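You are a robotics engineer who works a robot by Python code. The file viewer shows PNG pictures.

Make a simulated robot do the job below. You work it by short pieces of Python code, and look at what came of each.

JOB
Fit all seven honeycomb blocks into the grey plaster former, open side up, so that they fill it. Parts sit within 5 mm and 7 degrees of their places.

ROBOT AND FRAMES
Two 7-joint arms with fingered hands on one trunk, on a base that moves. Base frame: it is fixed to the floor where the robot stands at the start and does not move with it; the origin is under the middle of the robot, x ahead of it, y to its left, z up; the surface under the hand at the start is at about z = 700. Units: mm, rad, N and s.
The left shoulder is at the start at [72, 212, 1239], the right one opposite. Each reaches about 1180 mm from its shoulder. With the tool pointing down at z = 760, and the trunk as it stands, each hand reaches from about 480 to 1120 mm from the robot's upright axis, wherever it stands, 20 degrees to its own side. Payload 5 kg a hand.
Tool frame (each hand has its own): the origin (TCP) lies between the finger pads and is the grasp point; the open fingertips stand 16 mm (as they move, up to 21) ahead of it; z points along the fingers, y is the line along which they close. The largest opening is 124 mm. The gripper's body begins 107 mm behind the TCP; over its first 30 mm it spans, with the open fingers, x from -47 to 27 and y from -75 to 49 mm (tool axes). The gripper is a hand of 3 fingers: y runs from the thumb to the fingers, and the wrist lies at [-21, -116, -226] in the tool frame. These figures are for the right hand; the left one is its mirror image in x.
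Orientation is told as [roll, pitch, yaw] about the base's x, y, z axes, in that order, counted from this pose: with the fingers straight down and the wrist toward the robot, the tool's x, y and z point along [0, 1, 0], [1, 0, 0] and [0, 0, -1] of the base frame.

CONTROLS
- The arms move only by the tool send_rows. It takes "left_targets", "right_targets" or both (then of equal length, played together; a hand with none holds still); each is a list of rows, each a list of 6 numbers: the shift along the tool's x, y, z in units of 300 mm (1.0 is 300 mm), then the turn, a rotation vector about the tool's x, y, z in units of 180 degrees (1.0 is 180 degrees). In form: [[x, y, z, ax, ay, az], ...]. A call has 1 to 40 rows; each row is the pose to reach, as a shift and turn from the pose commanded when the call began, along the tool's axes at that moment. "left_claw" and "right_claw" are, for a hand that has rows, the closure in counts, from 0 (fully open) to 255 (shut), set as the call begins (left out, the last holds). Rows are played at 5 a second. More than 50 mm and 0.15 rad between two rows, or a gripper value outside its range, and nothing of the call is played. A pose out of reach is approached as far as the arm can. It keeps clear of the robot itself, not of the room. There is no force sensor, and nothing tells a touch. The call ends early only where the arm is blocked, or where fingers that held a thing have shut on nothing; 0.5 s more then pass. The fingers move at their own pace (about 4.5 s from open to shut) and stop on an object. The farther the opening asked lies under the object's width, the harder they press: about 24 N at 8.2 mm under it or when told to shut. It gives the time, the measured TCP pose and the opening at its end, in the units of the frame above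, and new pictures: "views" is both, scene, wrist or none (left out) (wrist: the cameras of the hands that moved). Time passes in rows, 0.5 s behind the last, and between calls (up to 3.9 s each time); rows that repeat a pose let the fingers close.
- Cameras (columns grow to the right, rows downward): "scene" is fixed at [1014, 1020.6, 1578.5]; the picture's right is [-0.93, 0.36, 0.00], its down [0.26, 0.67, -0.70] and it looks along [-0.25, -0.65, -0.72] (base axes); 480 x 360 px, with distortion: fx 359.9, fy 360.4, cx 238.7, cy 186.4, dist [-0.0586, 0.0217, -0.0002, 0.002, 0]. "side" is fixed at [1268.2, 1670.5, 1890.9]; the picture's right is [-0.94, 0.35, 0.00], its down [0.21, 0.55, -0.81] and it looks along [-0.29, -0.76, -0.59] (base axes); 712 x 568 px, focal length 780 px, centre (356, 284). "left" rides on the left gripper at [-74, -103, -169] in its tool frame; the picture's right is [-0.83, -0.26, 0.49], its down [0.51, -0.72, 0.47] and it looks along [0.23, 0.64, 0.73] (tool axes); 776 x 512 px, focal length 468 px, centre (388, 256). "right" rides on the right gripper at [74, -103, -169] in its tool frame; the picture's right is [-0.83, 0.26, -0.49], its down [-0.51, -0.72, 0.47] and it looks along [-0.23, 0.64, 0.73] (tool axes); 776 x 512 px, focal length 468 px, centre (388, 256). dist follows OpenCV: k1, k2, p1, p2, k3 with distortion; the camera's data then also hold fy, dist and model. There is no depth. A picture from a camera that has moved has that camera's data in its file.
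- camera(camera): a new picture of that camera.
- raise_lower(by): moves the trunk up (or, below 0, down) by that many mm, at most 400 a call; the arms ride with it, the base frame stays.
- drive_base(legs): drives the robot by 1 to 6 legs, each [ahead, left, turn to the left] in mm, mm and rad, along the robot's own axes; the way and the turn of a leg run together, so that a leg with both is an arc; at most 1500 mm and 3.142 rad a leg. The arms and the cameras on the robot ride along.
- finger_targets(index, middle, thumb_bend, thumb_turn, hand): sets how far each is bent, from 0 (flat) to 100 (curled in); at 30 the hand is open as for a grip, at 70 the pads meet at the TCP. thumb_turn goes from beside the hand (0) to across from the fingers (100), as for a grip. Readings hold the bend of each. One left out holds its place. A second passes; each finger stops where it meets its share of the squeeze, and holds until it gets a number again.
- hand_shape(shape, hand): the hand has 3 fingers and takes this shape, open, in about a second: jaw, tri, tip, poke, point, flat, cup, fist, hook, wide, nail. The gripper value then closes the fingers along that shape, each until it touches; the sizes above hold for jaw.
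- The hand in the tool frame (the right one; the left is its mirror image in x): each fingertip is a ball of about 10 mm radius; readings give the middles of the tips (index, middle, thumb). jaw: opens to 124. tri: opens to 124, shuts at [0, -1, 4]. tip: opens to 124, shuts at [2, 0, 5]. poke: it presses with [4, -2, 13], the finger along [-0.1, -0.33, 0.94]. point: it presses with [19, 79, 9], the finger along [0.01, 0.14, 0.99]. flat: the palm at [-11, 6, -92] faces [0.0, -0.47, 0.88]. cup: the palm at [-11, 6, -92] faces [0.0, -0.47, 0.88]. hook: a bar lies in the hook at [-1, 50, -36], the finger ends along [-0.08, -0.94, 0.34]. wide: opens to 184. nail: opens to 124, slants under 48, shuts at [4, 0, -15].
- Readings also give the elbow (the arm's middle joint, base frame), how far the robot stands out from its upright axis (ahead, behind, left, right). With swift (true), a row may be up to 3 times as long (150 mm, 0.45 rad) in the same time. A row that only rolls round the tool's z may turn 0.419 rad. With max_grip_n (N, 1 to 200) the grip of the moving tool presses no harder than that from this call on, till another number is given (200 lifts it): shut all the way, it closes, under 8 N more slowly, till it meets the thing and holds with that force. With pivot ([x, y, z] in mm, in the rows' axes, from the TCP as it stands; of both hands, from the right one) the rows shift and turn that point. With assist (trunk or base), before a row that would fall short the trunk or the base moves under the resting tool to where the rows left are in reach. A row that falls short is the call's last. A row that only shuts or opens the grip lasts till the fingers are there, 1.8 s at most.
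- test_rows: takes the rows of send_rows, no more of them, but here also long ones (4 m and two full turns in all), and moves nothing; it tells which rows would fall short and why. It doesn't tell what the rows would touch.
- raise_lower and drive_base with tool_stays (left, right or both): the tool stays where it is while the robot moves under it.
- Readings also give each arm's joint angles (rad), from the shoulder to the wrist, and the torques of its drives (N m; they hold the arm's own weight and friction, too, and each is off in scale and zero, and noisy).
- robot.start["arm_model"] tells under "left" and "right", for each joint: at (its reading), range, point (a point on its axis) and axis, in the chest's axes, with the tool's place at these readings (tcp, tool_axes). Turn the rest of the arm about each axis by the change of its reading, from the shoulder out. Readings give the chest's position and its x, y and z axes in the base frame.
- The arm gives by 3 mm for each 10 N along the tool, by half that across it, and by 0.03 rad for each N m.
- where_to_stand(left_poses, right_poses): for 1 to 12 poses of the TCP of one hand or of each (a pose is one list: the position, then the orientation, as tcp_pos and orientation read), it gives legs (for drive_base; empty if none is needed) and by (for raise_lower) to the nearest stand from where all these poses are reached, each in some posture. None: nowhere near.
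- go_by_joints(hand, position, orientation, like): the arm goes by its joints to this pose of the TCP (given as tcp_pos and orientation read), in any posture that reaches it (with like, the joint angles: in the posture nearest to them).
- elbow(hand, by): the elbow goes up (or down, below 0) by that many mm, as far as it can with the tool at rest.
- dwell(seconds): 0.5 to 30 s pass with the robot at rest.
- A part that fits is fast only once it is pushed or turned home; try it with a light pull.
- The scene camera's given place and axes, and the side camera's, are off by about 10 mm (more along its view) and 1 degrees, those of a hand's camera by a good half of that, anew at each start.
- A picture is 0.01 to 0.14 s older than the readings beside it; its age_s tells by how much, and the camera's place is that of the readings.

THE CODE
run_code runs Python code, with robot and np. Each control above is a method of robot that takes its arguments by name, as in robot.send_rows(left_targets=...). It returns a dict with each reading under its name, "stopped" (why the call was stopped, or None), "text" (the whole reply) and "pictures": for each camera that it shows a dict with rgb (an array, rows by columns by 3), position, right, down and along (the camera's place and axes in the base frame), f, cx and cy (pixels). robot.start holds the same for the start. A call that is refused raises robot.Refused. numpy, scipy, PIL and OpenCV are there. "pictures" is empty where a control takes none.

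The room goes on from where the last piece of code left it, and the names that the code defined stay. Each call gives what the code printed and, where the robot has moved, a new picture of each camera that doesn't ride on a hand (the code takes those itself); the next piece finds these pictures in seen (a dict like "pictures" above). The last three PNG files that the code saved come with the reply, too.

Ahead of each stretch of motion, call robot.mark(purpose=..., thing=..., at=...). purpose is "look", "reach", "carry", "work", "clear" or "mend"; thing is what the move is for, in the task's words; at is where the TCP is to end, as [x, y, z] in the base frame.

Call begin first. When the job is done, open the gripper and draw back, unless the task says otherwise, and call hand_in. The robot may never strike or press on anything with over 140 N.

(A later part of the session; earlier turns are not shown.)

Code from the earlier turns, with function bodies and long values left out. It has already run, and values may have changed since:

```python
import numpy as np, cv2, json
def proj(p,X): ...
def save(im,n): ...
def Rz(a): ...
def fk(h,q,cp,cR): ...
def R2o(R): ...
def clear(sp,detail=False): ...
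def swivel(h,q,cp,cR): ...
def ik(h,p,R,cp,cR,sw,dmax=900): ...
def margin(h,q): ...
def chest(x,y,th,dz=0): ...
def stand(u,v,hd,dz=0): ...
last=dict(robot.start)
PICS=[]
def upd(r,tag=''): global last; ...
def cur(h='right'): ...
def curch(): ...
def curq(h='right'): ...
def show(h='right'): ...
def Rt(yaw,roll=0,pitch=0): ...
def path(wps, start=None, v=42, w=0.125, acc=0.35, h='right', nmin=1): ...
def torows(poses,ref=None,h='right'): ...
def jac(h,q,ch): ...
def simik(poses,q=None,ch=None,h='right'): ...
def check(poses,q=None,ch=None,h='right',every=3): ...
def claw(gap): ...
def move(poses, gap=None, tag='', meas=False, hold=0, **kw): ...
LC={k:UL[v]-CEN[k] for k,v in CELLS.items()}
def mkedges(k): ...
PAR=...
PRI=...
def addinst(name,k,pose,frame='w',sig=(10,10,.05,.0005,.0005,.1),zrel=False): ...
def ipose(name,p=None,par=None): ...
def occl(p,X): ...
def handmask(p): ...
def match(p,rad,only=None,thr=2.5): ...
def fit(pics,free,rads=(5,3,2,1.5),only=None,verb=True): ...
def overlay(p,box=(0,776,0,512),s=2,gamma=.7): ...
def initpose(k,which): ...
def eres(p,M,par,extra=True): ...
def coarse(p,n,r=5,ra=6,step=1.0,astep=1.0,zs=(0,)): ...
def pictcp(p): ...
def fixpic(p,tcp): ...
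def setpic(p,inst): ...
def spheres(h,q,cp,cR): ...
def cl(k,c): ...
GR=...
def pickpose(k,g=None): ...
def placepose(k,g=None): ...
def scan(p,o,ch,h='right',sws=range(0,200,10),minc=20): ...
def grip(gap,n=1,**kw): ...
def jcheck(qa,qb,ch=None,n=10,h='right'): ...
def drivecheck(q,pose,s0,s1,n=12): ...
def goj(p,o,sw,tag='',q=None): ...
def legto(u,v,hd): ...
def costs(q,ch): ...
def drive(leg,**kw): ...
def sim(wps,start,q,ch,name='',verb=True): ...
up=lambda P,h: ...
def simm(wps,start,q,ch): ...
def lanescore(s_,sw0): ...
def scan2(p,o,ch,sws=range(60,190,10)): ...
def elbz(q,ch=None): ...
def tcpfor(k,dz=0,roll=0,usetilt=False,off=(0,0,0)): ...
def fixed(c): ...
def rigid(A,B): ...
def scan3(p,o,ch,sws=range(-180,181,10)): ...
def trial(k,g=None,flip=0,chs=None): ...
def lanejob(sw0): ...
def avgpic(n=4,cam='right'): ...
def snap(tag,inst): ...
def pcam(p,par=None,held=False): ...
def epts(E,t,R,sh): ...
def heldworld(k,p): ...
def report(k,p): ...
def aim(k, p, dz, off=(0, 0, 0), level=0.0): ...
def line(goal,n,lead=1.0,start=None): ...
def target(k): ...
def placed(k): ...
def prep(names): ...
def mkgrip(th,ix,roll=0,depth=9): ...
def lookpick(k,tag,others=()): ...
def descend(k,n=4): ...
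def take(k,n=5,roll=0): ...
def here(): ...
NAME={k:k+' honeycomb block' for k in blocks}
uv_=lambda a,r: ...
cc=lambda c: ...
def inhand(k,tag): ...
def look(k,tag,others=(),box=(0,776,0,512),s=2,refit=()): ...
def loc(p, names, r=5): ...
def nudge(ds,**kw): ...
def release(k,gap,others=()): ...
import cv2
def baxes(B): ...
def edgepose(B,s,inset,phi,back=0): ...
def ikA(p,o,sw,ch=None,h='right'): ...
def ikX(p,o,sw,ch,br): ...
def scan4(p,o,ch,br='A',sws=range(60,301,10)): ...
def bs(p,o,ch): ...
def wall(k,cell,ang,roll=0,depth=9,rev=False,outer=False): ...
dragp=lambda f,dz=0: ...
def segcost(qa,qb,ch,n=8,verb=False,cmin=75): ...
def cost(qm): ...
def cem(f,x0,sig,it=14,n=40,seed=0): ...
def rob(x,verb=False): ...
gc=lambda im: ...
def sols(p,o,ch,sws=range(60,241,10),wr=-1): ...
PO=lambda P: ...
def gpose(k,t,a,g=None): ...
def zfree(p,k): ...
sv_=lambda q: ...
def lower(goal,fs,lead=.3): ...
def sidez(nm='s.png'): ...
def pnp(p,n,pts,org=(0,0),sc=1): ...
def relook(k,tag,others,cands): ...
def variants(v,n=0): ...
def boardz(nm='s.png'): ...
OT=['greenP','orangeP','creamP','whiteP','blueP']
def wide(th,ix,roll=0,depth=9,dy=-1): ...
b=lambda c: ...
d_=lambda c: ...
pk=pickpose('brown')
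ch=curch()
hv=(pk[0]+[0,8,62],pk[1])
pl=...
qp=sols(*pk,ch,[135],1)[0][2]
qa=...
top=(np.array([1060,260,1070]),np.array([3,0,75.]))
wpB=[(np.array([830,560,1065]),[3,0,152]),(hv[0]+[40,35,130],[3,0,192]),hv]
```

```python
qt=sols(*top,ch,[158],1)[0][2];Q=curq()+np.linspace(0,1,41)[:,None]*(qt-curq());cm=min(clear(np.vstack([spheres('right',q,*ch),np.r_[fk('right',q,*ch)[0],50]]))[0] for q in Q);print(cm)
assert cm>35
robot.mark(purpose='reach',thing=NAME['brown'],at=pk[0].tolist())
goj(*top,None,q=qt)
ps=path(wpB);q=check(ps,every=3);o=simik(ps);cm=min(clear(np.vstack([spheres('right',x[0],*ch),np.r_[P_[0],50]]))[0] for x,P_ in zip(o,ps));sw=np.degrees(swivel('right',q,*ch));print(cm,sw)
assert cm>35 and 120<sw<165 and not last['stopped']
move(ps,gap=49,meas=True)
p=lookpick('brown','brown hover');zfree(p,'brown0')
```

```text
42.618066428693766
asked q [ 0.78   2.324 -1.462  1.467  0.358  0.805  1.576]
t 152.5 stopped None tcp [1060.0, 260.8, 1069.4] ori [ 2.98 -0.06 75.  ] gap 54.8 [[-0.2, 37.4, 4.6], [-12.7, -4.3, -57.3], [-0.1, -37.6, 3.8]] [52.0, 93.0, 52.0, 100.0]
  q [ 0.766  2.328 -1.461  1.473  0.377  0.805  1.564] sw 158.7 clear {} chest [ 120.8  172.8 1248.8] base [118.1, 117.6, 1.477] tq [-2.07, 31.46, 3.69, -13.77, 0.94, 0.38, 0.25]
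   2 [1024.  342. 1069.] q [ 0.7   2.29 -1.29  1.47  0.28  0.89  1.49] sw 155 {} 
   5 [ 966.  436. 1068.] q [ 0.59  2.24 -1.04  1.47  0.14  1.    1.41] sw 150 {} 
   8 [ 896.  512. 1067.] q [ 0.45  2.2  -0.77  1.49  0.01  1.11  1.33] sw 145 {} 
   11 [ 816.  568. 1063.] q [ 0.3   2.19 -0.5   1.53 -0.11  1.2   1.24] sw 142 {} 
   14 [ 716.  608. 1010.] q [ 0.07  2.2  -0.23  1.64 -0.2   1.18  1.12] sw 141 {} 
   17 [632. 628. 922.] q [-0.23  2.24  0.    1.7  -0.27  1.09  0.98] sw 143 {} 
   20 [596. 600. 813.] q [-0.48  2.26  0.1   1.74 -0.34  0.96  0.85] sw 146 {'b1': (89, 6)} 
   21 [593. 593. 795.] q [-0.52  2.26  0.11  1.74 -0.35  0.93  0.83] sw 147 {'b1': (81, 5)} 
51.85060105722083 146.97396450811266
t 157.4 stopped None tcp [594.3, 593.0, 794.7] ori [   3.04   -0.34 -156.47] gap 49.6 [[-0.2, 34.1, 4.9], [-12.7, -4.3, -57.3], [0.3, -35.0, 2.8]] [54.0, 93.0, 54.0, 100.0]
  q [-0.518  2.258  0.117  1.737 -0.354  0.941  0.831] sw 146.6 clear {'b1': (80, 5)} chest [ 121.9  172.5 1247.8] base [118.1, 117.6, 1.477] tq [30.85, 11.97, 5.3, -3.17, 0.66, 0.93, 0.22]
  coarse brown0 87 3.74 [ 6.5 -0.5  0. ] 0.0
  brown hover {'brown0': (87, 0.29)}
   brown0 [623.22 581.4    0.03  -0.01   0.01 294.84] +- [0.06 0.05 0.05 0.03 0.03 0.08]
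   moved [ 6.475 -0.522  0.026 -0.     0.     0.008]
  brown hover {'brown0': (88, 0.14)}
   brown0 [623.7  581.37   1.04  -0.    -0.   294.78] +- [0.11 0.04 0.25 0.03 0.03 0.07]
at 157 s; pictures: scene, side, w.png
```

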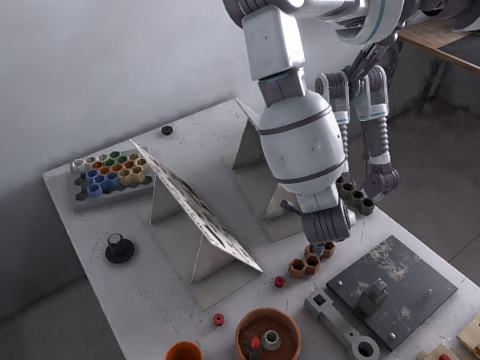

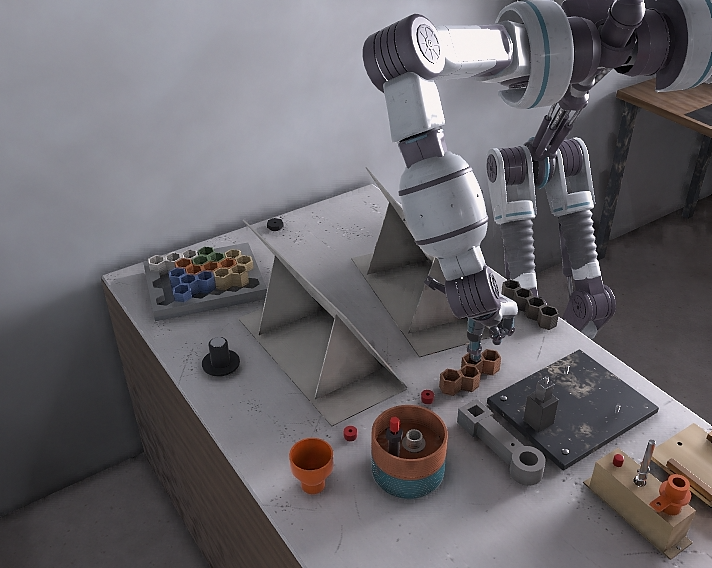

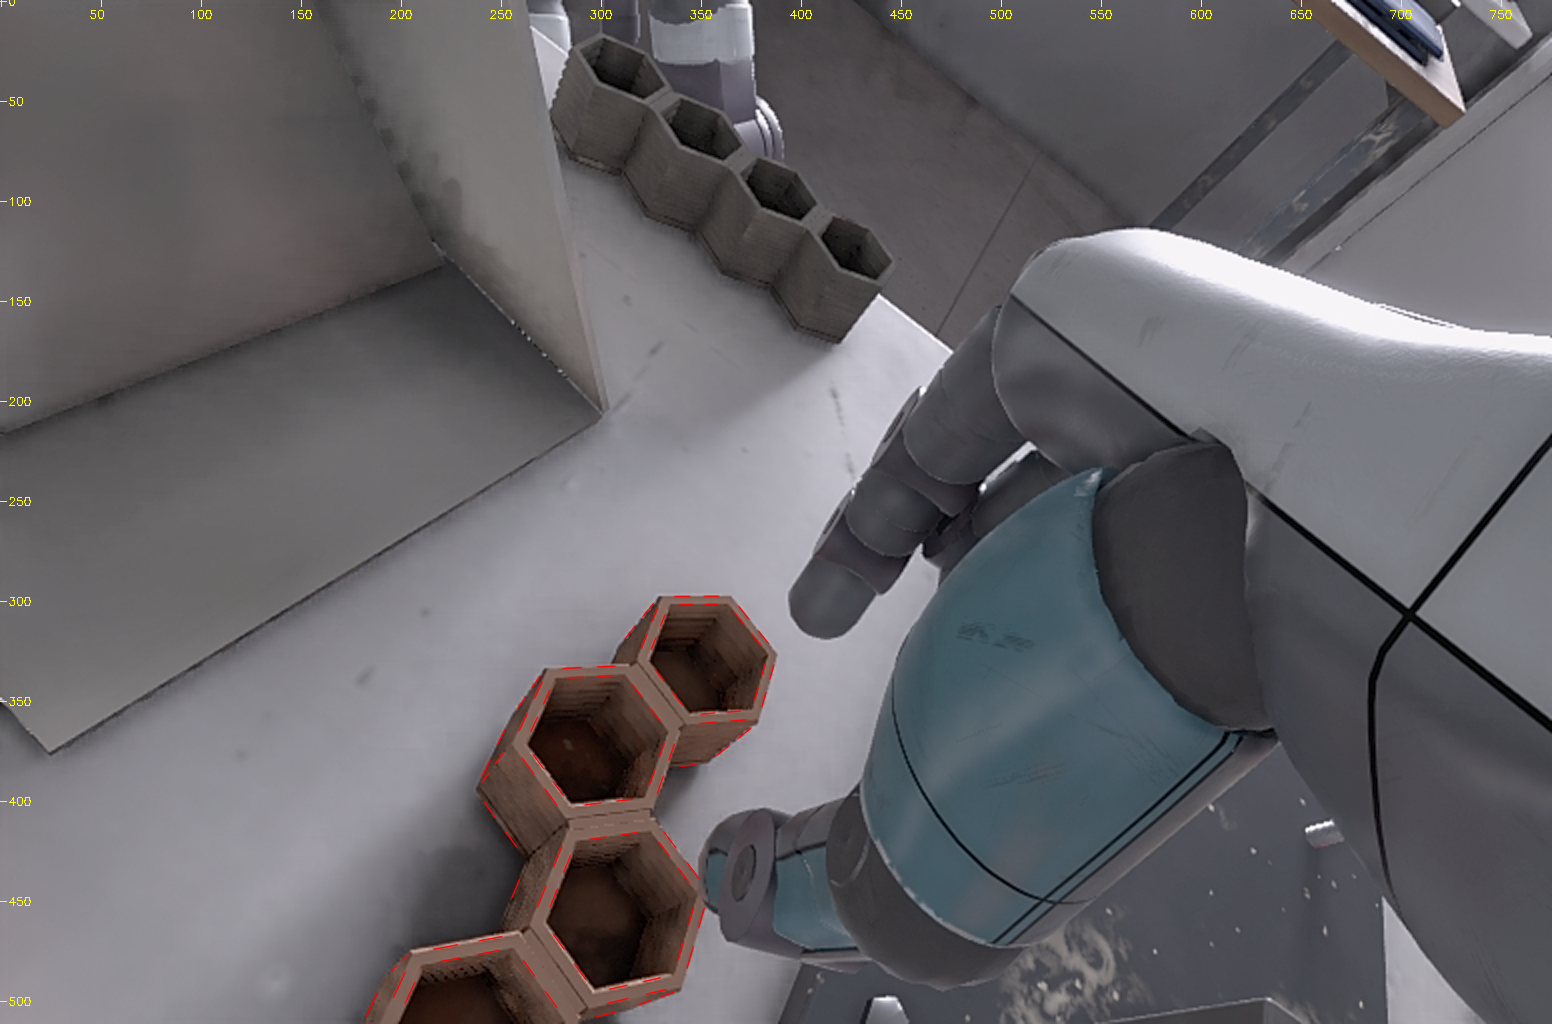

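```python
p['inst'].append('dark0');v0=PAR['dark0'].copy();coarse(p,'dark0',9,4,.5,1);fit([p],['dark0'],only=['dark0'],rads=(2.5,2,1.5));print(PAR['dark0']-v0)
descend('brown')
p=lookpick('brown','brown down');print(cur()[0]-pickpose('brown')[0])
```

```text
coarse dark0 114 3.31 [ 6.  -1.5  0. ] 0.0
  brown hover {'dark0': (108, 0.18)}
   dark0 [382.2  415.59   0.02  -0.    -0.   -76.24] +- [0.12 0.1  0.05 0.03 0.03 0.13]
[ 6.079 -1.537  0.018 -0.    -0.    -0.004]
   2 [600. 584. 740.] q [-0.65  2.25  0.16  1.68 -0.35  0.89  0.78] sw 149 {'b1': (66, 5)} 
   3 [600. 584. 734.] q [-0.67  2.25  0.17  1.68 -0.35  0.89  0.78] sw 149 {'b1': (66, 5), 'table': (85, 6)} 
t 158.4 stopped None tcp [598.5, 583.1, 736.1] ori [   2.98    0.52 -156.53] gap 49.6 [[-0.2, 34.1, 4.9], [-12.7, -4.3, -57.3], [0.3, -35.0, 2.8]] [54.0, 93.0, 54.0, 100.0]
  q [-0.658  2.257  0.162  1.689 -0.354  0.873  0.785] sw 148.9 clear {'b1': (66, 5), 'table': (85, 6)} chest [ 121.7  172.8 1247.7] base [118.1, 117.6, 1.477] tq [32.56, 9.36, 5.09, -2.14, 0.48, 0.93, 0.24]
  coarse brown0 67 3.17 [-0.5 -0.5  0. ] 0.0
  brown down {'brown0': (58, 0.22)}
   brown0 [623.25 580.69   1.31   0.    -0.   294.72] +- [0.14 0.05 0.27 0.03 0.03 0.07]
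   moved [-0.457 -0.683  0.279  0.     0.    -0.001]
[-1.279 -0.248  1.702]
at 158 s; pictures: scene, side, w.png
```

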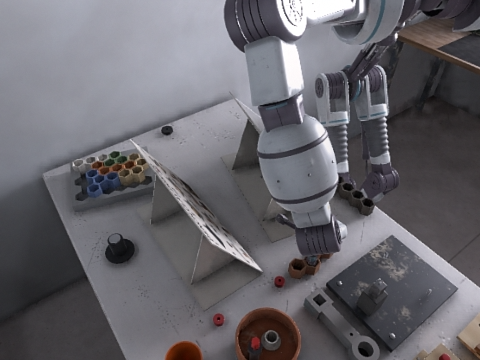

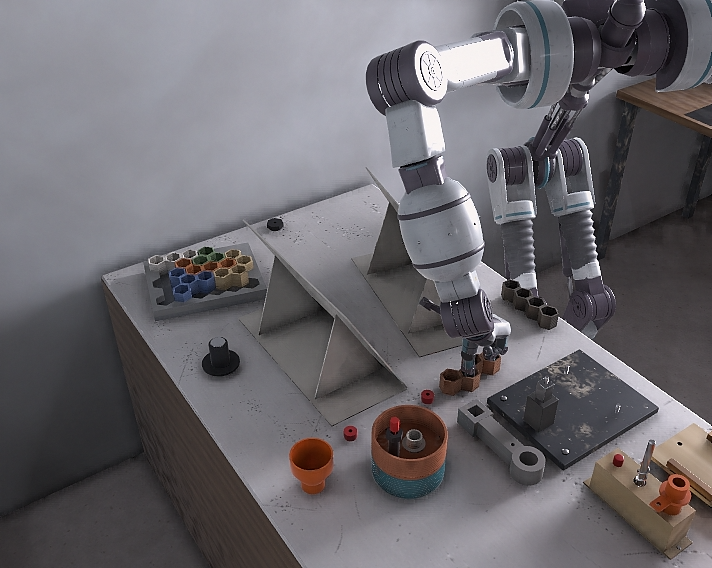

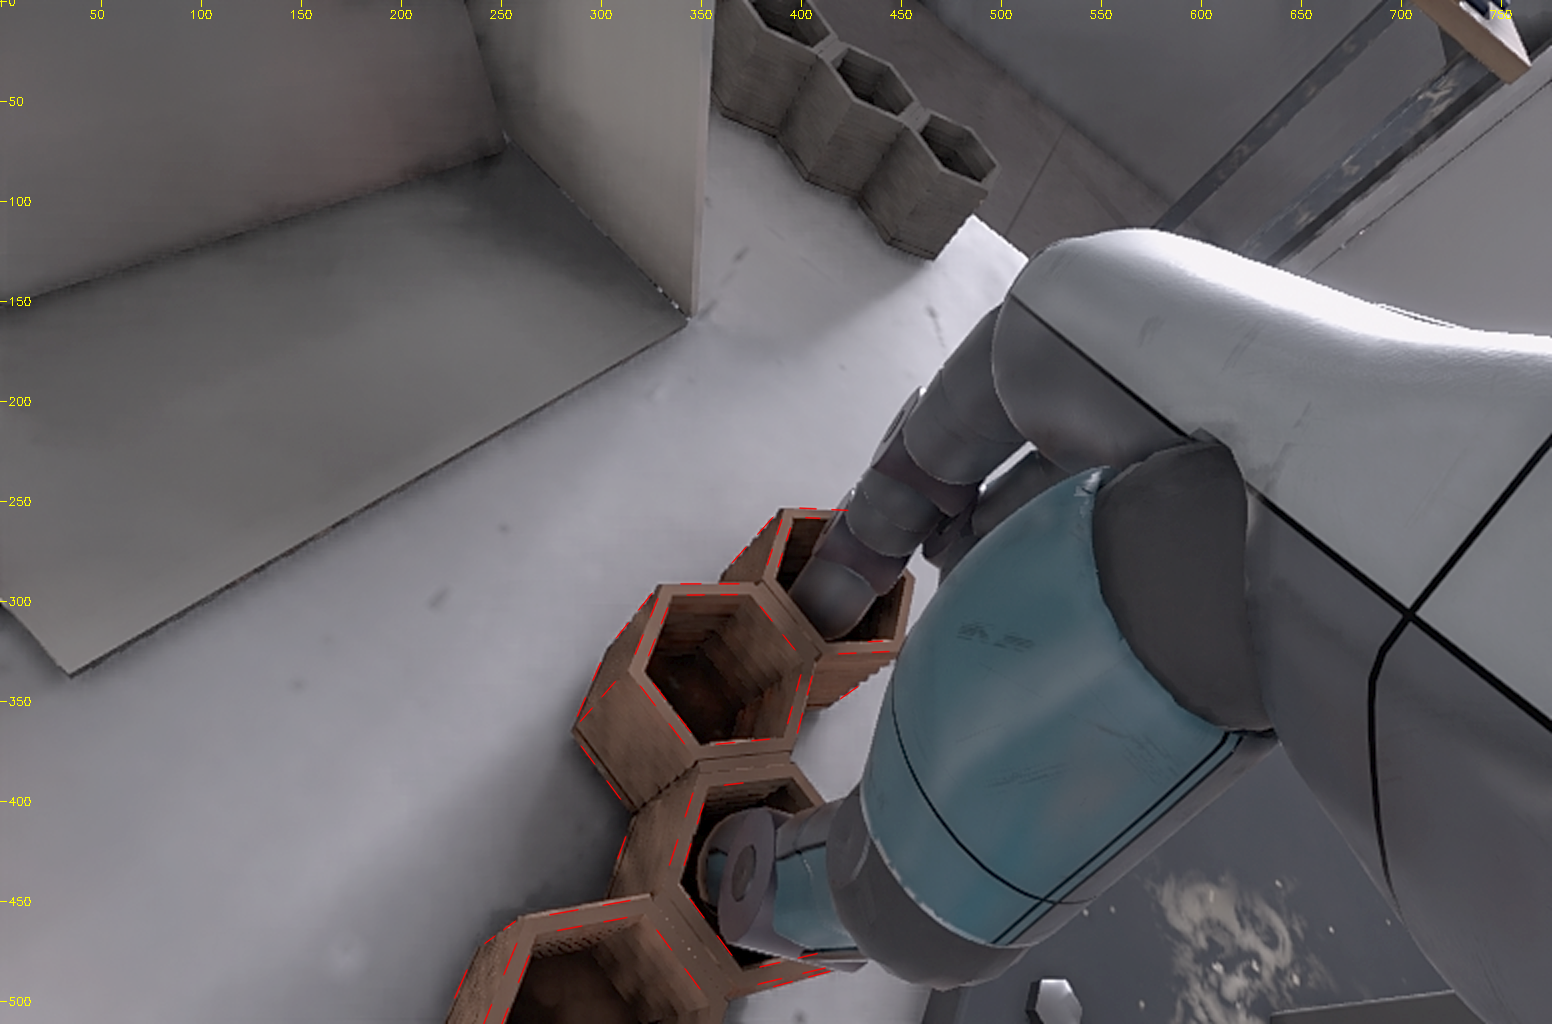

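```python
p=take('brown',n=4)
def heldclear(k,ps):
    out=[]
    for P_ in ps:
        t,R=ipose(k+'H',dict(tcp=P_));X=np.c_[LC[k]*42.11,-20*np.ones(len(LC[k]))]@R.T+t;d=clear(np.c_[X,31*np.ones(len(X))],True);d.pop('table',0);out.append(min([v[0] for v in d.values()]+[99]))
    return out
ch=curch();pl=tcpfor('brown',60,usetilt=True);print(pl)
p0=cur()[0];o0=np.degrees(R2o(cur()[1]))
wpW=[(p0+[0,2,35],o0),(p0+[30,30,190],o0+[0,0,4]),(np.array([810,530,1068]),[3,0,-137]),(np.array([1070,240,1060]),[3,0,-112]),(pl[0]+[-10,25,100],pl[1]-[0,0,3]),pl]
ps=path(wpW,acc=.2);check(ps,every=3);print(heldclear('brown',ps));e,q=sim(wpW,cur(),curq(),ch,'carry')
e,q=sim([tcpfor('brown',0,usetilt=True)],e,q,ch,'down');print(sv_(q))
```

```text
t 160.5 stopped None tcp [598.5, 583.0, 736.5] ori [   2.92    0.34 -156.53] gap 33.8 [[1.3, 24.8, 4.6], [-11.8, -4.3, -68.7], [0.3, -28.3, 3.6]] [59.0, 100.0, 58.0, 100.0]
  q [-0.656  2.257  0.161  1.689 -0.354  0.871  0.784] sw 148.8 clear {'b1': (66, 5), 'table': (86, 6)} chest [ 121.6  172.6 1247.7] base [118.1, 117.6, 1.477] tq [31.06, 9.42, 5.01, -1.98, 0.74, 1.04, 0.21]
  coarse brownH 62 2.93 [0. 0. 0.] 1.0
  brown shut {'brownH': (52, 0.2)}
   brownH [-21.69  12.45   6.78  -3.08  -0.27  91.92] +- [0.11 0.1  0.27 0.2  0.17 0.07]
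(array([1172.504,   31.347,  806.885]), array([  3.077,   0.269, -93.567]))
   0 [598. 584. 751.] q [-0.62  2.25  0.14  1.71 -0.36  0.89  0.79] sw 148 {'b1': (66, 5)} 
   2 [601. 591. 810.] q [-0.47  2.25  0.09  1.75 -0.37  0.95  0.84] sw 146 {'b1': (78, 6)} 
   5 [629. 613. 927.] q [-0.24  2.28  0.03  1.72 -0.37  1.18  0.85] sw 143 {} 
   8 [ 704.  586. 1018.] q [-0.03  2.25 -0.09  1.65 -0.44  1.43  0.73] sw 140 {} 
   11 [ 802.  535. 1068.] q [ 0.13  2.2  -0.22  1.55 -0.57  1.65  0.52] sw 138 {} 
   14 [ 897.  457. 1067.] q [ 0.27  2.14 -0.41  1.47 -0.75  1.73  0.25] sw 137 {} 
   17 [ 979.  366. 1065.] q [ 0.43  2.13 -0.65  1.41 -0.9   1.74 -0.04] sw 140 {} 
   20 [1052.  267. 1061.] q [ 0.55  2.13 -0.89  1.33 -1.02  1.67 -0.34] sw 144 {} 
   23 [1111.  166. 1030.] q [ 0.66  2.1  -1.14  1.26 -1.11  1.51 -0.61] sw 149 {} 
   26 [1151.   82.  950.] q [ 0.73  2.01 -1.37  1.18 -1.15  1.3  -0.78] sw 155 {} 
   29 [1170.   37.  846.] q [ 0.77  1.86 -1.55  1.06 -1.13  1.12 -0.86] sw 162 {} 
   31 [1173.   31.  807.] q [ 0.77  1.8  -1.59  1.02 -1.12  1.07 -0.87] sw 164 {} 
[58, 66, 66, 72, 79, 83, 77, 66, 65, 78, 69, 64, 58, 59, 58, 57, 59, 56, 56, 60, 65, 72, 83, 99, 99, 99, 99, 99, 99, 99, 99, 99]
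carry         n=31 sw 137..164->164 j2 1.80..2.28 j4min 1.02 marg j6:0.26 dq 0.10 {} [ 0.77  1.8  -1.59  1.02 -1.12  1.07 -0.87] 
down          n=3 sw 165..167->167 j2 1.69..1.77 j4min 0.93 marg j2:0.79 dq 0.05 {'b2': (59, 13, 'r2')} [ 0.76  1.69 -1.64  0.93 -1.08  1.03 -0.88] 
[1.961 1.864 1.17  0.483 0.231 0.125]
at 161 s; pictures: scene, side, w.png
```

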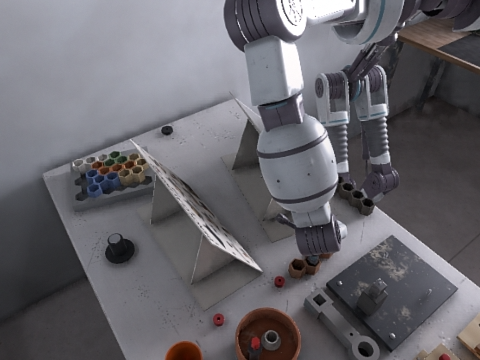

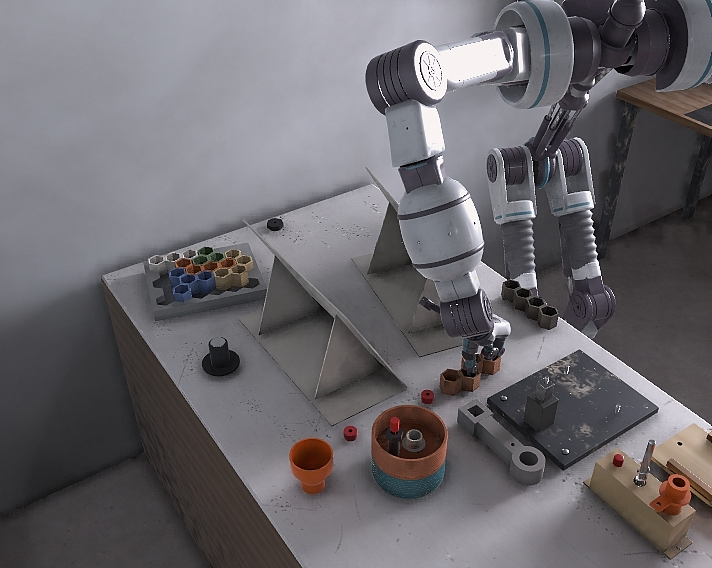

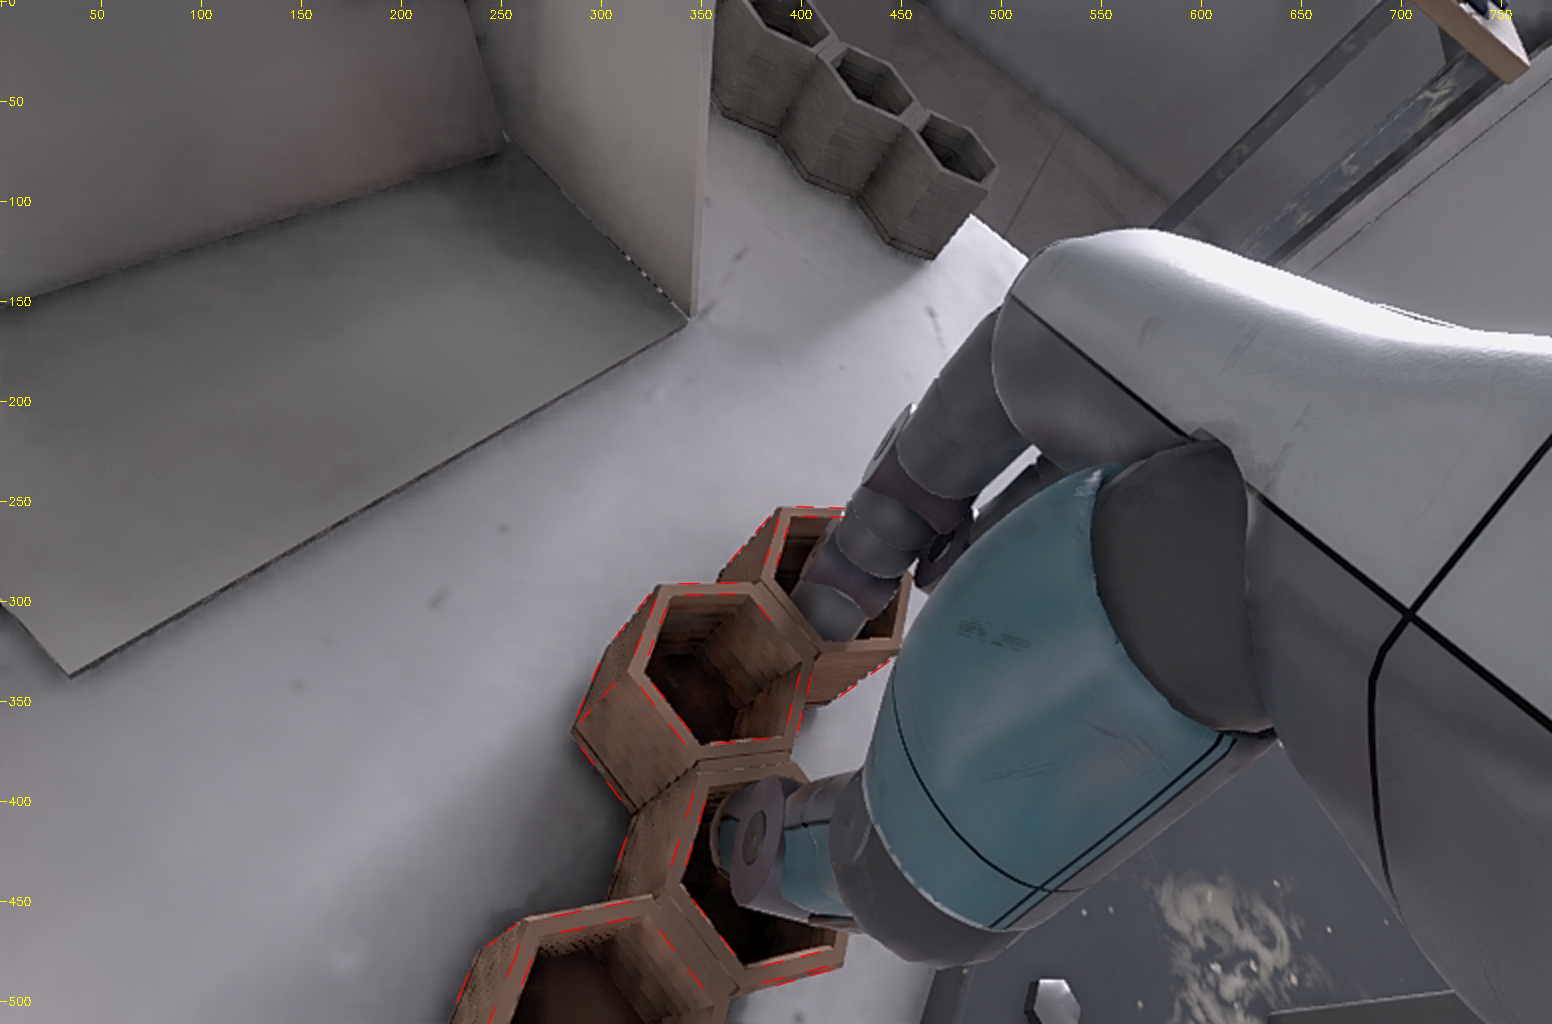

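```python
robot.mark(purpose='carry',thing=NAME['brown'],at=tcpfor('brown',0,usetilt=True)[0].tolist())
vB=PAR['brownH'].copy()
nudge([(0,0,8),(0,2,30),(2,6,60)])
p=inhand('brown','brown lifted');dv=PAR['brownH']-vB;print(dv[:3],np.degrees(dv[3:]))
assert np.abs(dv[:3]).max()<2 and np.abs(dv[3:]).max()<.05
vB=PAR['brownH'].copy();pl=tcpfor('brown',62,usetilt=True,off=(2,1,0))
wpW=[(p0+[30,30,190],o0+[0,0,4]),(np.array([810,530,1068]),[0,0,-137]),(np.array([1070,240,1060]),[0,0,-112]),(pl[0]+[-10,25,100],pl[1]-[0,0,3]),pl]
ps=path(wpW,acc=.2);e,q=sim(wpW,cur(),curq(),ch,'carry');assert min(heldclear('brown',ps))>45 and 140<np.degrees(swivel('right',q,*ch))<180
move(ps,meas=True)
p=relook('brown','brown 60',OT,variants(vB)[:7]);save(overlay(p),'w.png')
```

```text
t 161.7 stopped None tcp [602.1, 588.3, 796.0] ori [   2.92    0.34 -156.53] gap 33.3 [[1.3, 24.8, 4.6], [-11.5, -2.9, -69.7], [0.3, -28.3, 3.6]] [59.0, 100.0, 59.0, 100.0]
  q [-0.496  2.251  0.094  1.745 -0.365  0.934  0.829] sw 146.9 clear {'b1': (74, 5)} chest [ 121.8  173.2 1247.3] base [118.1, 117.6, 1.477] tq [31.3, 13.36, 6.0, -2.96, 0.73, 1.2, 0.28]
  coarse brownH 62 3.37 [0. 0. 0.] 0.0
  brown lifted {'brownH': (52, 0.17)}
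   brownH [-21.67  12.29   6.37  -4.22  -0.46  92.25] +- [0.13 0.11 0.31 0.18 0.19 0.07]
[ 0.017 -0.154 -0.409] [-1.145 -0.186  0.332]
carry         n=29 sw 136..164->164 j2 1.81..2.28 j4min 1.03 marg j6:0.24 dq 0.11 {} [ 0.77  1.81 -1.59  1.03 -1.13  1.06 -0.85] 
t 168.2 stopped None tcp [1175.6, 34.8, 808.4] ori [  4.13   0.29 -93.68] gap 32.4 [[1.3, 24.8, 4.6], [-12.0, -2.8, -71.2], [0.7, -28.2, 3.6]] [59.0, 100.0, 59.0, 100.0]
  q [ 0.74   1.805 -1.569  1.025 -1.119  1.059 -0.853] sw 164.3 clear {} chest [ 121.8  172.8 1246.8] base [118.1, 117.6, 1.477] tq [-1.44, 39.89, 1.45, -14.06, -1.11, 0.49, 0.33]
[np.float64(40.2), np.float64(40.2), np.float64(15.9), np.float64(11.3), np.float64(40.7), np.float64(39.9), np.float64(17.7)]
  brown 60 {'brownH': (52, 0.13)}
   brownH [-21.61  13.32   6.13  -4.23  -0.78  91.02] +- [0.11 0.1  0.28 0.19 0.19 0.07]
  brown 60 {'former': (8, 0.1), 'orangeP': (1, 0.05), 'creamP': (5, 0.7), 'whiteP': (14, 0.08), 'blueP': (1, 0.02)}
   n_brown 60 [ 1.91  1.76  0.07  0.    0.01 -0.02] +- [0.5  0.55 1.1  0.08 0.08 0.08]
   greenP [1068.49  -10.93  754.53   -0.01    0.02   -1.06] +- [1.   1.   0.2  0.06 0.06 1.15]
   orangeP [1084.55   28.99  754.61    0.02   -0.04    0.02] +- [0.9  0.65 0.2  0.06 0.06 1.14]
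   creamP [1011.55   48.31  754.5     0.06    0.01   -1.08] +- [0.94 0.78 0.2  0.06 0.06 0.83]
   whiteP [1152.21  -37.73  754.39    0.01    0.01   -1.97] +- [0.2  0.66 0.2  0.06 0.06 0.64]
   blueP [1133.11   71.71  754.6     0.01   -0.02   -1.61] +- [0.87 0.6  0.2  0.06 0.06 1.14]
   placed green [0.28 0.35 0.14] [-0.01  0.02  0.6 ]
   placed orange [-0.59  1.23  0.21] [ 0.02 -0.04  1.68]
   placed cream [-0.44  0.2   0.13] [0.06 0.01 0.57]
   placed white [ 0.52  0.28 -0.02] [ 0.01  0.01 -0.32]
   placed blue [-0.7  -0.24  0.19] [ 0.01 -0.02  0.04]
brown top off [ 1.44  4.17 61.05] foot off [ 1.33  3.85 61.05] yaw off -1.02 lean [0.15 0.48] 
  feet [[2.3, 3.6, 60.6], [1.7, 4.0, 60.9], [1.0, 3.7, 61.2], [0.4, 4.1, 61.5]] 
  cmd-meas [0.11 0.04 0.39] [ 0.07 -0.09 -0.02]
at 168 s; pictures: scene, side, w.png
```

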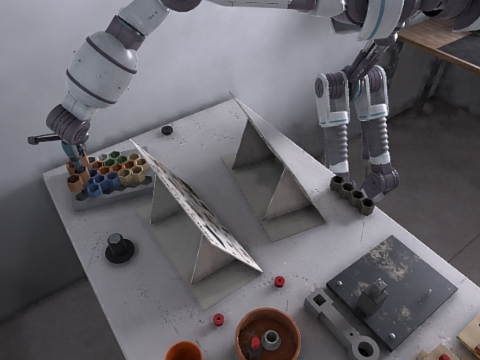

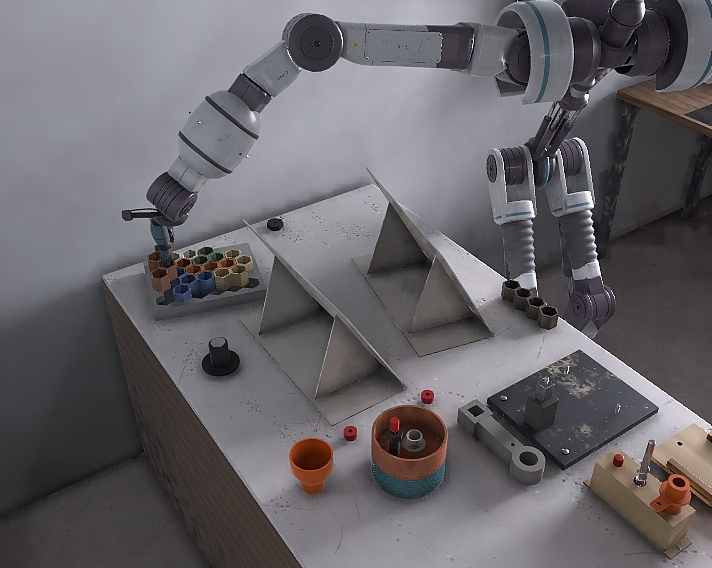

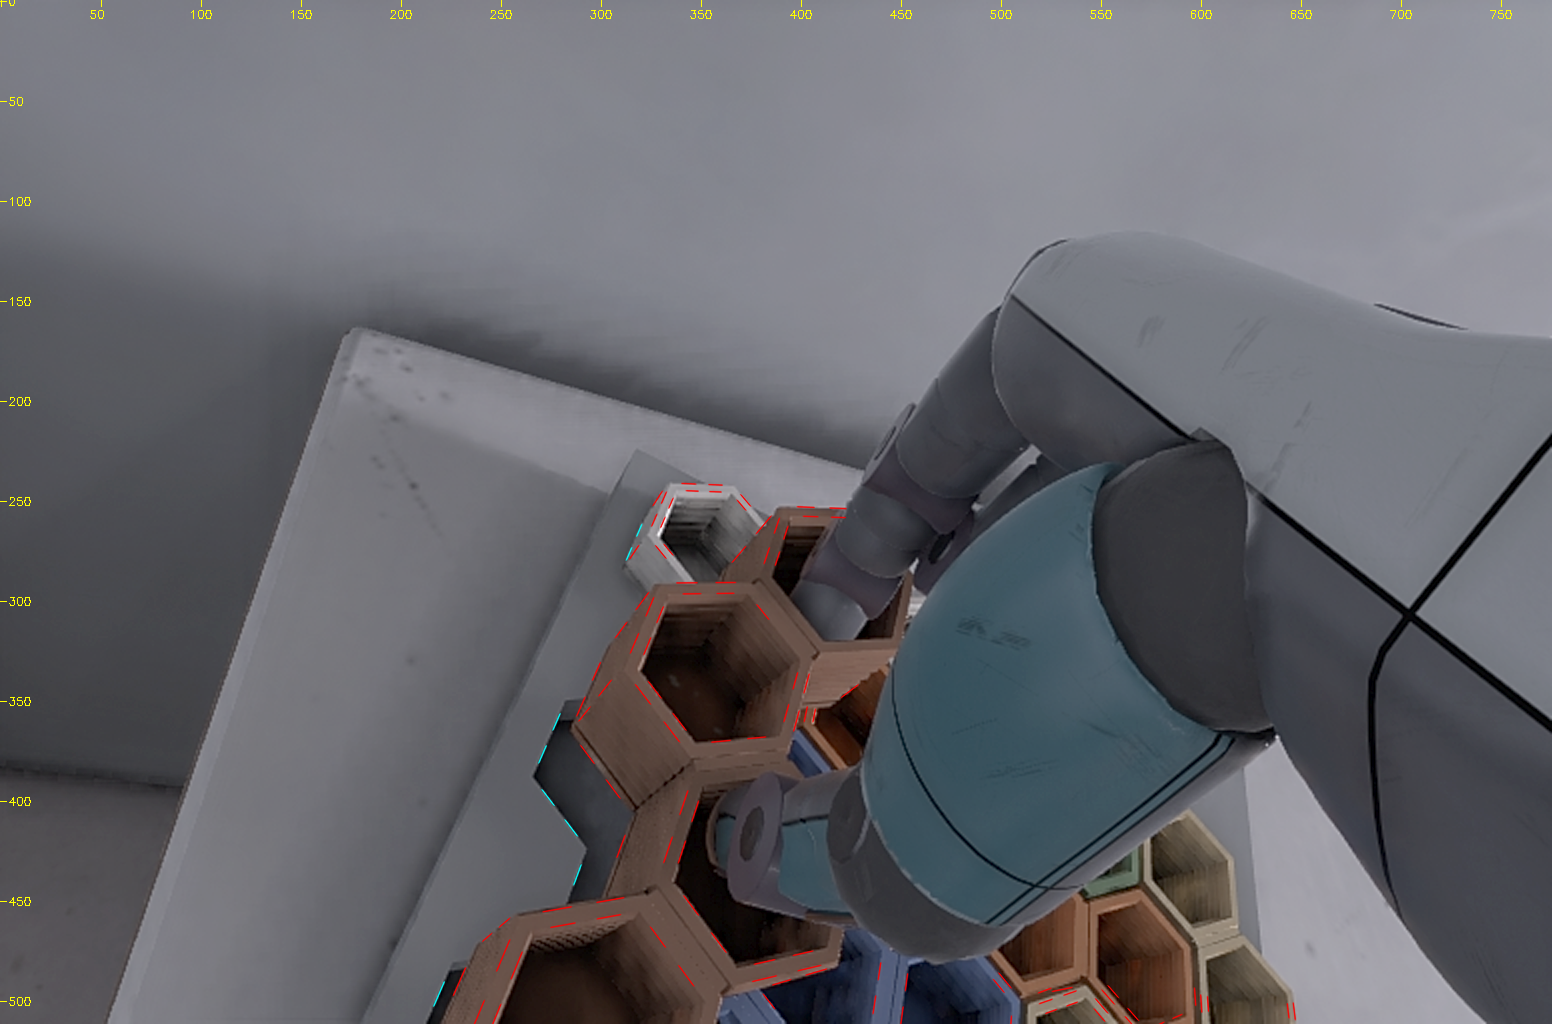

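```python
def handmask(p):
    if 'mask' in p: return p['mask']
    m=np.zeros((512,776),np.uint8);c=pcam(p,held=True);tp,tR=p['tcp'];ti=p['tips']
    cv2.fillPoly(m,[np.array([(776,160),(700,148),(570,108),(520,118),(495,148),(455,270),(445,315),(425,390),(405,415),(416,462),(468,502),(508,493),(524,468),(602,414),(636,384),(662,445),(712,512),(776,512)],np.int32)],1)
    for a,b,r in[(ti[0],ti[0]+[0,0,-14],10.5),(ti[0]+[0,0,-17],ti[0]+[1,0,-42],14),(ti[0]+[1,0,-42],np.array([8,42,-85]),15),(ti[2],ti[2]+[0,0,-16],11.5),(ti[2]+[0,0,-22],ti[2]*[1,.7,1]+[0,-14,-55],15)]:
        for f in np.linspace(0,1,8):
            X=tp+tR@(a+(b-a)*f);cv2.circle(m,tuple(proj(c,X).round().astype(int).tolist()),int(r*c['f']/((X-c['position'])@c['along']))+2,1,-1)
    return m
PT={P_['tag']:P_ for P_ in PICS}
fit([PT['blue left'],p],['n_blue left','n_brown 60']+OT,only=['former']+OT,rads=(2.5,2,1.5));prep([x[:-1] for x in OT]);report('brown',p)
for n_ in OT: PRI[n_]=(PAR[n_].copy(),np.array([.3,.3,.15,.001,.001,.005]))
def celloffs():
    for n_ in OT:
        k=n_[:-1];t,a=target(k);v=PAR[n_];C_=LC[k]*42.11;print('  ',k,((C_@Rz(v[5])[:2,:2].T+v[:2])-(C_@Rz(a)[:2,:2].T+t[:2])).round(1).tolist())
celloffs();save(overlay(p,(180,700,200,512),3),'w.png')
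```

```text
blue left {'former': (37, 0.09), 'greenP': (2, 0.41), 'orangeP': (5, 0.12), 'whiteP': (4, 0.07), 'blueP': (60, 0.14)}
  brown 60 {'former': (8, 0.05), 'orangeP': (19, 0.26), 'creamP': (25, 0.11), 'whiteP': (14, 0.13), 'blueP': (1, 0.54)}
   n_blue left [-2.22 -1.36  1.37  0.01  0.01 -0.02] +- [0.4  0.41 0.32 0.07 0.07 0.06]
   n_brown 60 [ 2.24  1.45 -1.16 -0.01  0.   -0.01] +- [0.45 0.43 0.48 0.08 0.08 0.07]
   greenP [1068.38  -11.11  754.53   -0.01    0.02   -1.12] +- [0.87 0.59 0.2  0.06 0.06 1.13]
   orangeP [1084.14   28.88  754.47    0.02   -0.04   -1.07] +- [0.22 0.23 0.19 0.06 0.06 0.3 ]
   creamP [1010.55   48.22  754.55    0.05    0.01   -1.85] +- [0.43 0.31 0.2  0.06 0.06 0.17]
   whiteP [1152.17  -37.8   754.4     0.01    0.01   -2.36] +- [0.19 0.3  0.2  0.06 0.06 0.31]
   blueP [1133.44   71.97  754.61    0.02   -0.01   -1.51] +- [0.16 0.11 0.19 0.06 0.06 0.11]
   placed green [0.17 0.17 0.14] [-0.01  0.02  0.54]
   placed orange [-1.    1.13  0.08] [ 0.02 -0.04  0.58]
   placed cream [-1.45  0.11  0.18] [ 0.05  0.01 -0.19]
   placed white [ 0.48  0.21 -0.01] [ 0.01  0.01 -0.7 ]
   placed blue [-0.37  0.01  0.2 ] [ 0.02 -0.01  0.15]
brown top off [ 1.54  4.69 62.25] foot off [ 1.45  4.38 62.25] yaw off -1.03 lean [0.15 0.47] 
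  feet [[2.4, 4.1, 61.8], [1.8, 4.6, 62.1], [1.1, 4.2, 62.4], [0.5, 4.6, 62.7]] 
  cmd-meas [0.11 0.04 0.39] [ 0.07 -0.09 -0.02]
   green [[0.1, -0.0], [0.1, 0.4], [0.4, 0.2]]
   orange [[-1.1, 0.5], [-1.1, 1.0], [-1.1, 1.4], [-0.7, 1.6]]
   cream [[-1.4, 0.1], [-1.4, -0.0], [-1.5, 0.2], [-1.6, 0.1]]
   white [[0.5, 0.7], [0.5, 0.2], [0.5, -0.3]]
   blue [[-0.5, 0.1], [-0.4, -0.1], [-0.4, 0.0], [-0.3, 0.1]]
at 168 s; pictures: w.png
```

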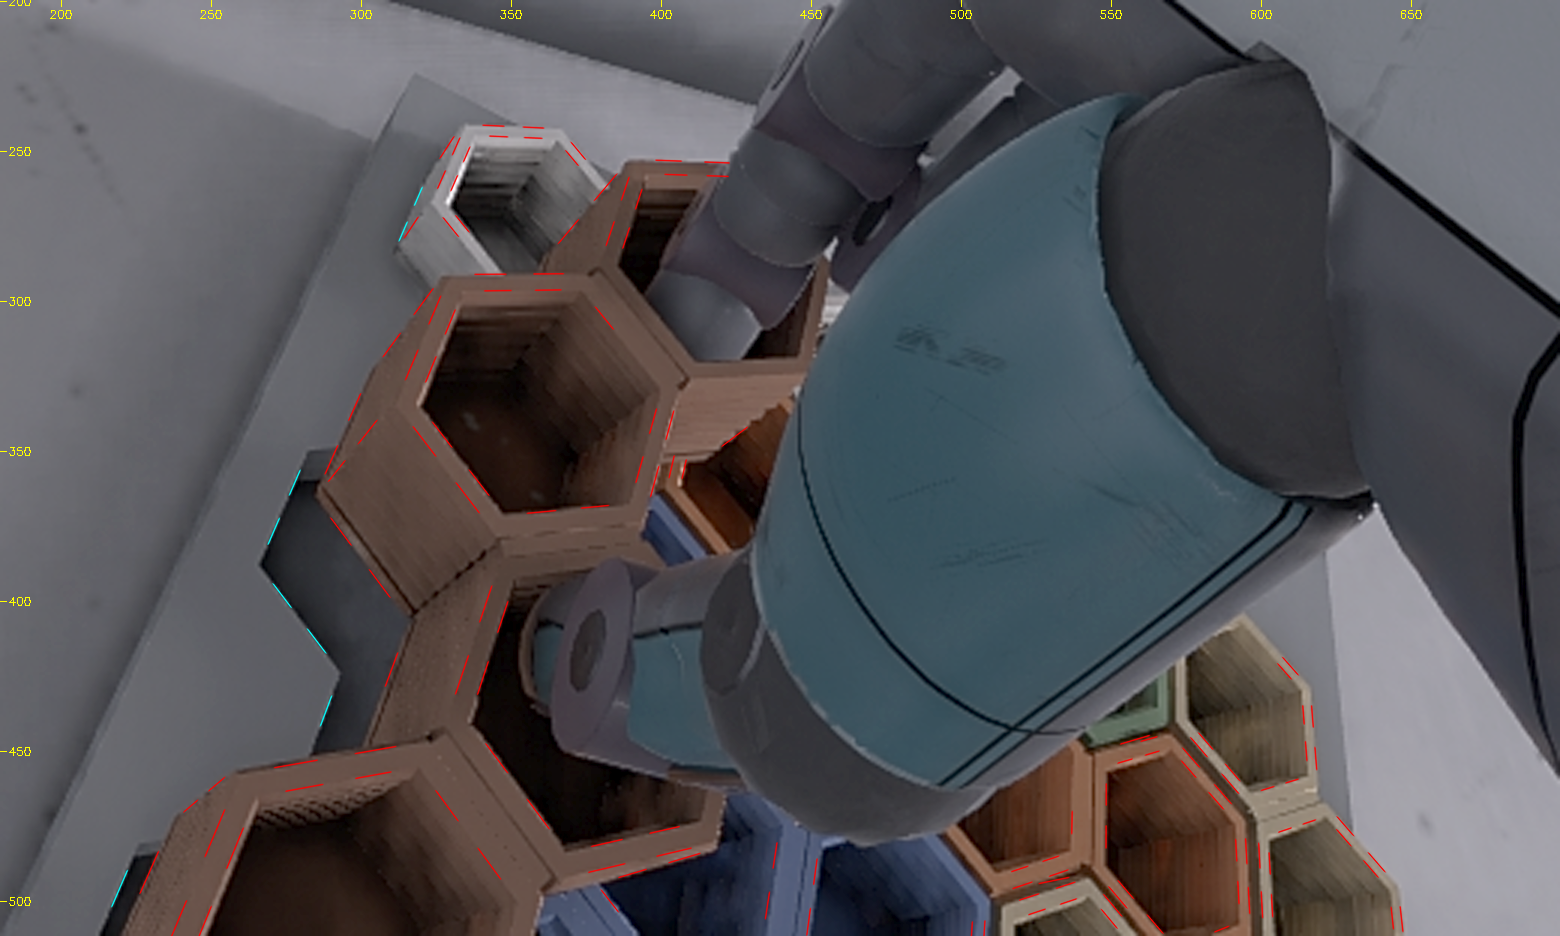

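```python
t_,a_=target('cream');PAR['creamP']=np.r_[t_+[-.3,-.35,.12],0,0,a_+.002];PRI['creamP']=(PAR['creamP'].copy(),np.array([.2,.3,.1,.001,.001,.005]))
PRI['orangeP']=(PAR['orangeP'].copy(),np.array([1,1,.15,.001,.001,.02]))
fit([PT['blue left'],p],['n_blue left','n_brown 60']+OT,only=['former']+OT,rads=(3,2,1.5));report('brown',p);celloffs()
for n_ in OT: PRI[n_]=(PAR[n_].copy(),np.array([.3,.3,.15,.001,.001,.005]))
vB=PAR['brownH'].copy()
move(line(aim('brown',p,44.5,(1.8,1.0,0),level=1),3,.6))
p=relook('brown','brown 44',OT,variants(vB)[:7]);celloffs();save(overlay(p,(180,700,200,512),3),'w.png')
```

```text
blue left {'former': (37, 0.09), 'greenP': (2, 0.42), 'orangeP': (4, 0.4), 'whiteP': (4, 0.07), 'blueP': (60, 0.16)}
  brown 60 {'former': (8, 0.15), 'orangeP': (19, 0.24), 'creamP': (25, 0.16), 'whiteP': (14, 0.08), 'blueP': (1, 0.65)}
   n_blue left [-2.24 -1.34  1.39  0.01  0.02 -0.01] +- [0.4  0.39 0.29 0.07 0.07 0.06]
   n_brown 60 [ 2.09  1.61 -0.17  0.01 -0.02 -0.04] +- [0.43 0.42 0.38 0.08 0.08 0.06]
   greenP [1068.38  -11.12  754.53   -0.01    0.02   -1.12] +- [0.28 0.24 0.15 0.06 0.06 0.29]
   orangeP [1084.54   28.71  754.37    0.01   -0.05   -1.27] +- [0.24 0.21 0.14 0.06 0.06 0.3 ]
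   creamP [1011.54   47.92  754.53   -0.01    0.     -1.77] +- [0.19 0.22 0.1  0.06 0.06 0.14]
   whiteP [1152.25  -37.71  754.38    0.01    0.01   -2.31] +- [0.16 0.21 0.14 0.06 0.06 0.21]
   blueP [1133.43   71.97  754.61    0.02    0.     -1.51] +- [0.13 0.1  0.14 0.06 0.06 0.1 ]
brown top off [ 1.46  4.18 61.37] foot off [ 1.37  3.86 61.37] yaw off -0.99 lean [0.14 0.47] 
  feet [[2.3, 3.6, 60.9], [1.7, 4.0, 61.2], [1.0, 3.7, 61.5], [0.4, 4.1, 61.8]] 
  cmd-meas [0.11 0.04 0.39] [ 0.07 -0.09 -0.02]
   green [[0.0, -0.0], [0.1, 0.4], [0.4, 0.2]]
   orange [[-0.7, 0.6], [-0.7, 0.9], [-0.6, 1.1], [-0.4, 1.3]]
   cream [[-0.4, -0.2], [-0.4, -0.3], [-0.5, -0.1], [-0.5, -0.2]]
   white [[0.6, 0.8], [0.6, 0.3], [0.5, -0.2]]
   blue [[-0.5, 0.1], [-0.4, -0.1], [-0.4, 0.0], [-0.3, 0.1]]
t 169.1 stopped None tcp [1176.7, 32.6, 791.1] ori [  4.18   0.86 -92.65] gap 32.4 [[1.3, 24.8, 4.6], [-12.0, -2.8, -71.2], [0.7, -28.2, 3.6]] [59.0, 100.0, 59.0, 100.0]
  q [ 0.737  1.78  -1.592  1.011 -1.107  1.021 -0.866] sw 165.7 clear {} chest [ 121.7  172.7 1246.8] base [118.0, 117.6, 1.477] tq [-1.45, 40.22, 0.31, -14.06, -1.12, 0.54, 0.34]
[np.float64(41.7), np.float64(41.9), np.float64(41.6), np.float64(19.4), np.float64(17.3), np.float64(41.5), np.float64(42.0)]
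  brown 44 {'brownH': (53, 0.13)}
   brownH [-21.6   13.32   6.09  -4.16  -0.84  91.05] +- [0.11 0.1  0.28 0.18 0.19 0.07]
  brown 44 {'former': (5, 0.13), 'greenP': (4, 0.61), 'orangeP': (21, 0.21), 'creamP': (29, 0.08), 'whiteP': (16, 0.1), 'blueP': (3, 0.04)}
   n_brown 44 [ 2.45  1.11  0.72  0.02 -0.    0.02] +- [0.4  0.42 0.37 0.08 0.07 0.06]
   greenP [1068.16  -10.91  754.56   -0.01    0.02   -1.16] +- [0.27 0.24 0.15 0.06 0.06 0.28]
   orangeP [1084.81   28.49  754.34    0.01   -0.05   -1.23] +- [0.21 0.2  0.14 0.06 0.06 0.2 ]
   creamP [1011.47   48.03  754.55   -0.01    0.01   -1.75] +- [0.24 0.19 0.14 0.06 0.06 0.14]
   whiteP [1152.26  -37.56  754.34    0.01    0.02   -2.21] +- [0.17 0.24 0.15 0.06 0.06 0.25]
   blueP [1133.41   71.88  754.62    0.02    0.     -1.48] +- [0.26 0.19 0.15 0.06 0.06 0.23]
   placed green [-0.05  0.38  0.17] [-0.01  0.02  0.49]
   placed orange [-0.32  0.74 -0.05] [ 0.01 -0.05  0.42]
   placed cream [-0.53 -0.08  0.17] [-0.01  0.01 -0.09]
   placed white [ 0.56  0.45 -0.07] [ 0.01  0.02 -0.56]
   placed blue [-0.39 -0.07  0.21] [0.02 0.   0.17]
brown top off [ 1.91  1.03 44.  ] foot off [ 1.94  1.03 44.  ] yaw off 0.02 lean [-0.05  0.  ] 
  feet [[1.9, 1.0, 44.0], [1.9, 1.0, 44.0], [1.9, 1.0, 44.0], [2.0, 1.0, 44.0]] 
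  cmd-meas [-0.26 -1.08  0.61] [-0.02 -0.14 -0.06]
   green [[-0.2, 0.2], [-0.1, 0.6], [0.2, 0.4]]
   orange [[-0.4, 0.3], [-0.4, 0.6], [-0.4, 0.9], [-0.1, 1.1]]
   cream [[-0.5, -0.1], [-0.5, -0.1], [-0.5, -0.0], [-0.6, -0.1]]
   white [[0.6, 0.9], [0.6, 0.5], [0.6, 0.0]]
   blue [[-0.5, -0.0], [-0.4, -0.2], [-0.4, -0.1], [-0.3, -0.0]]
at 169 s; pictures: scene, side, w.png
```

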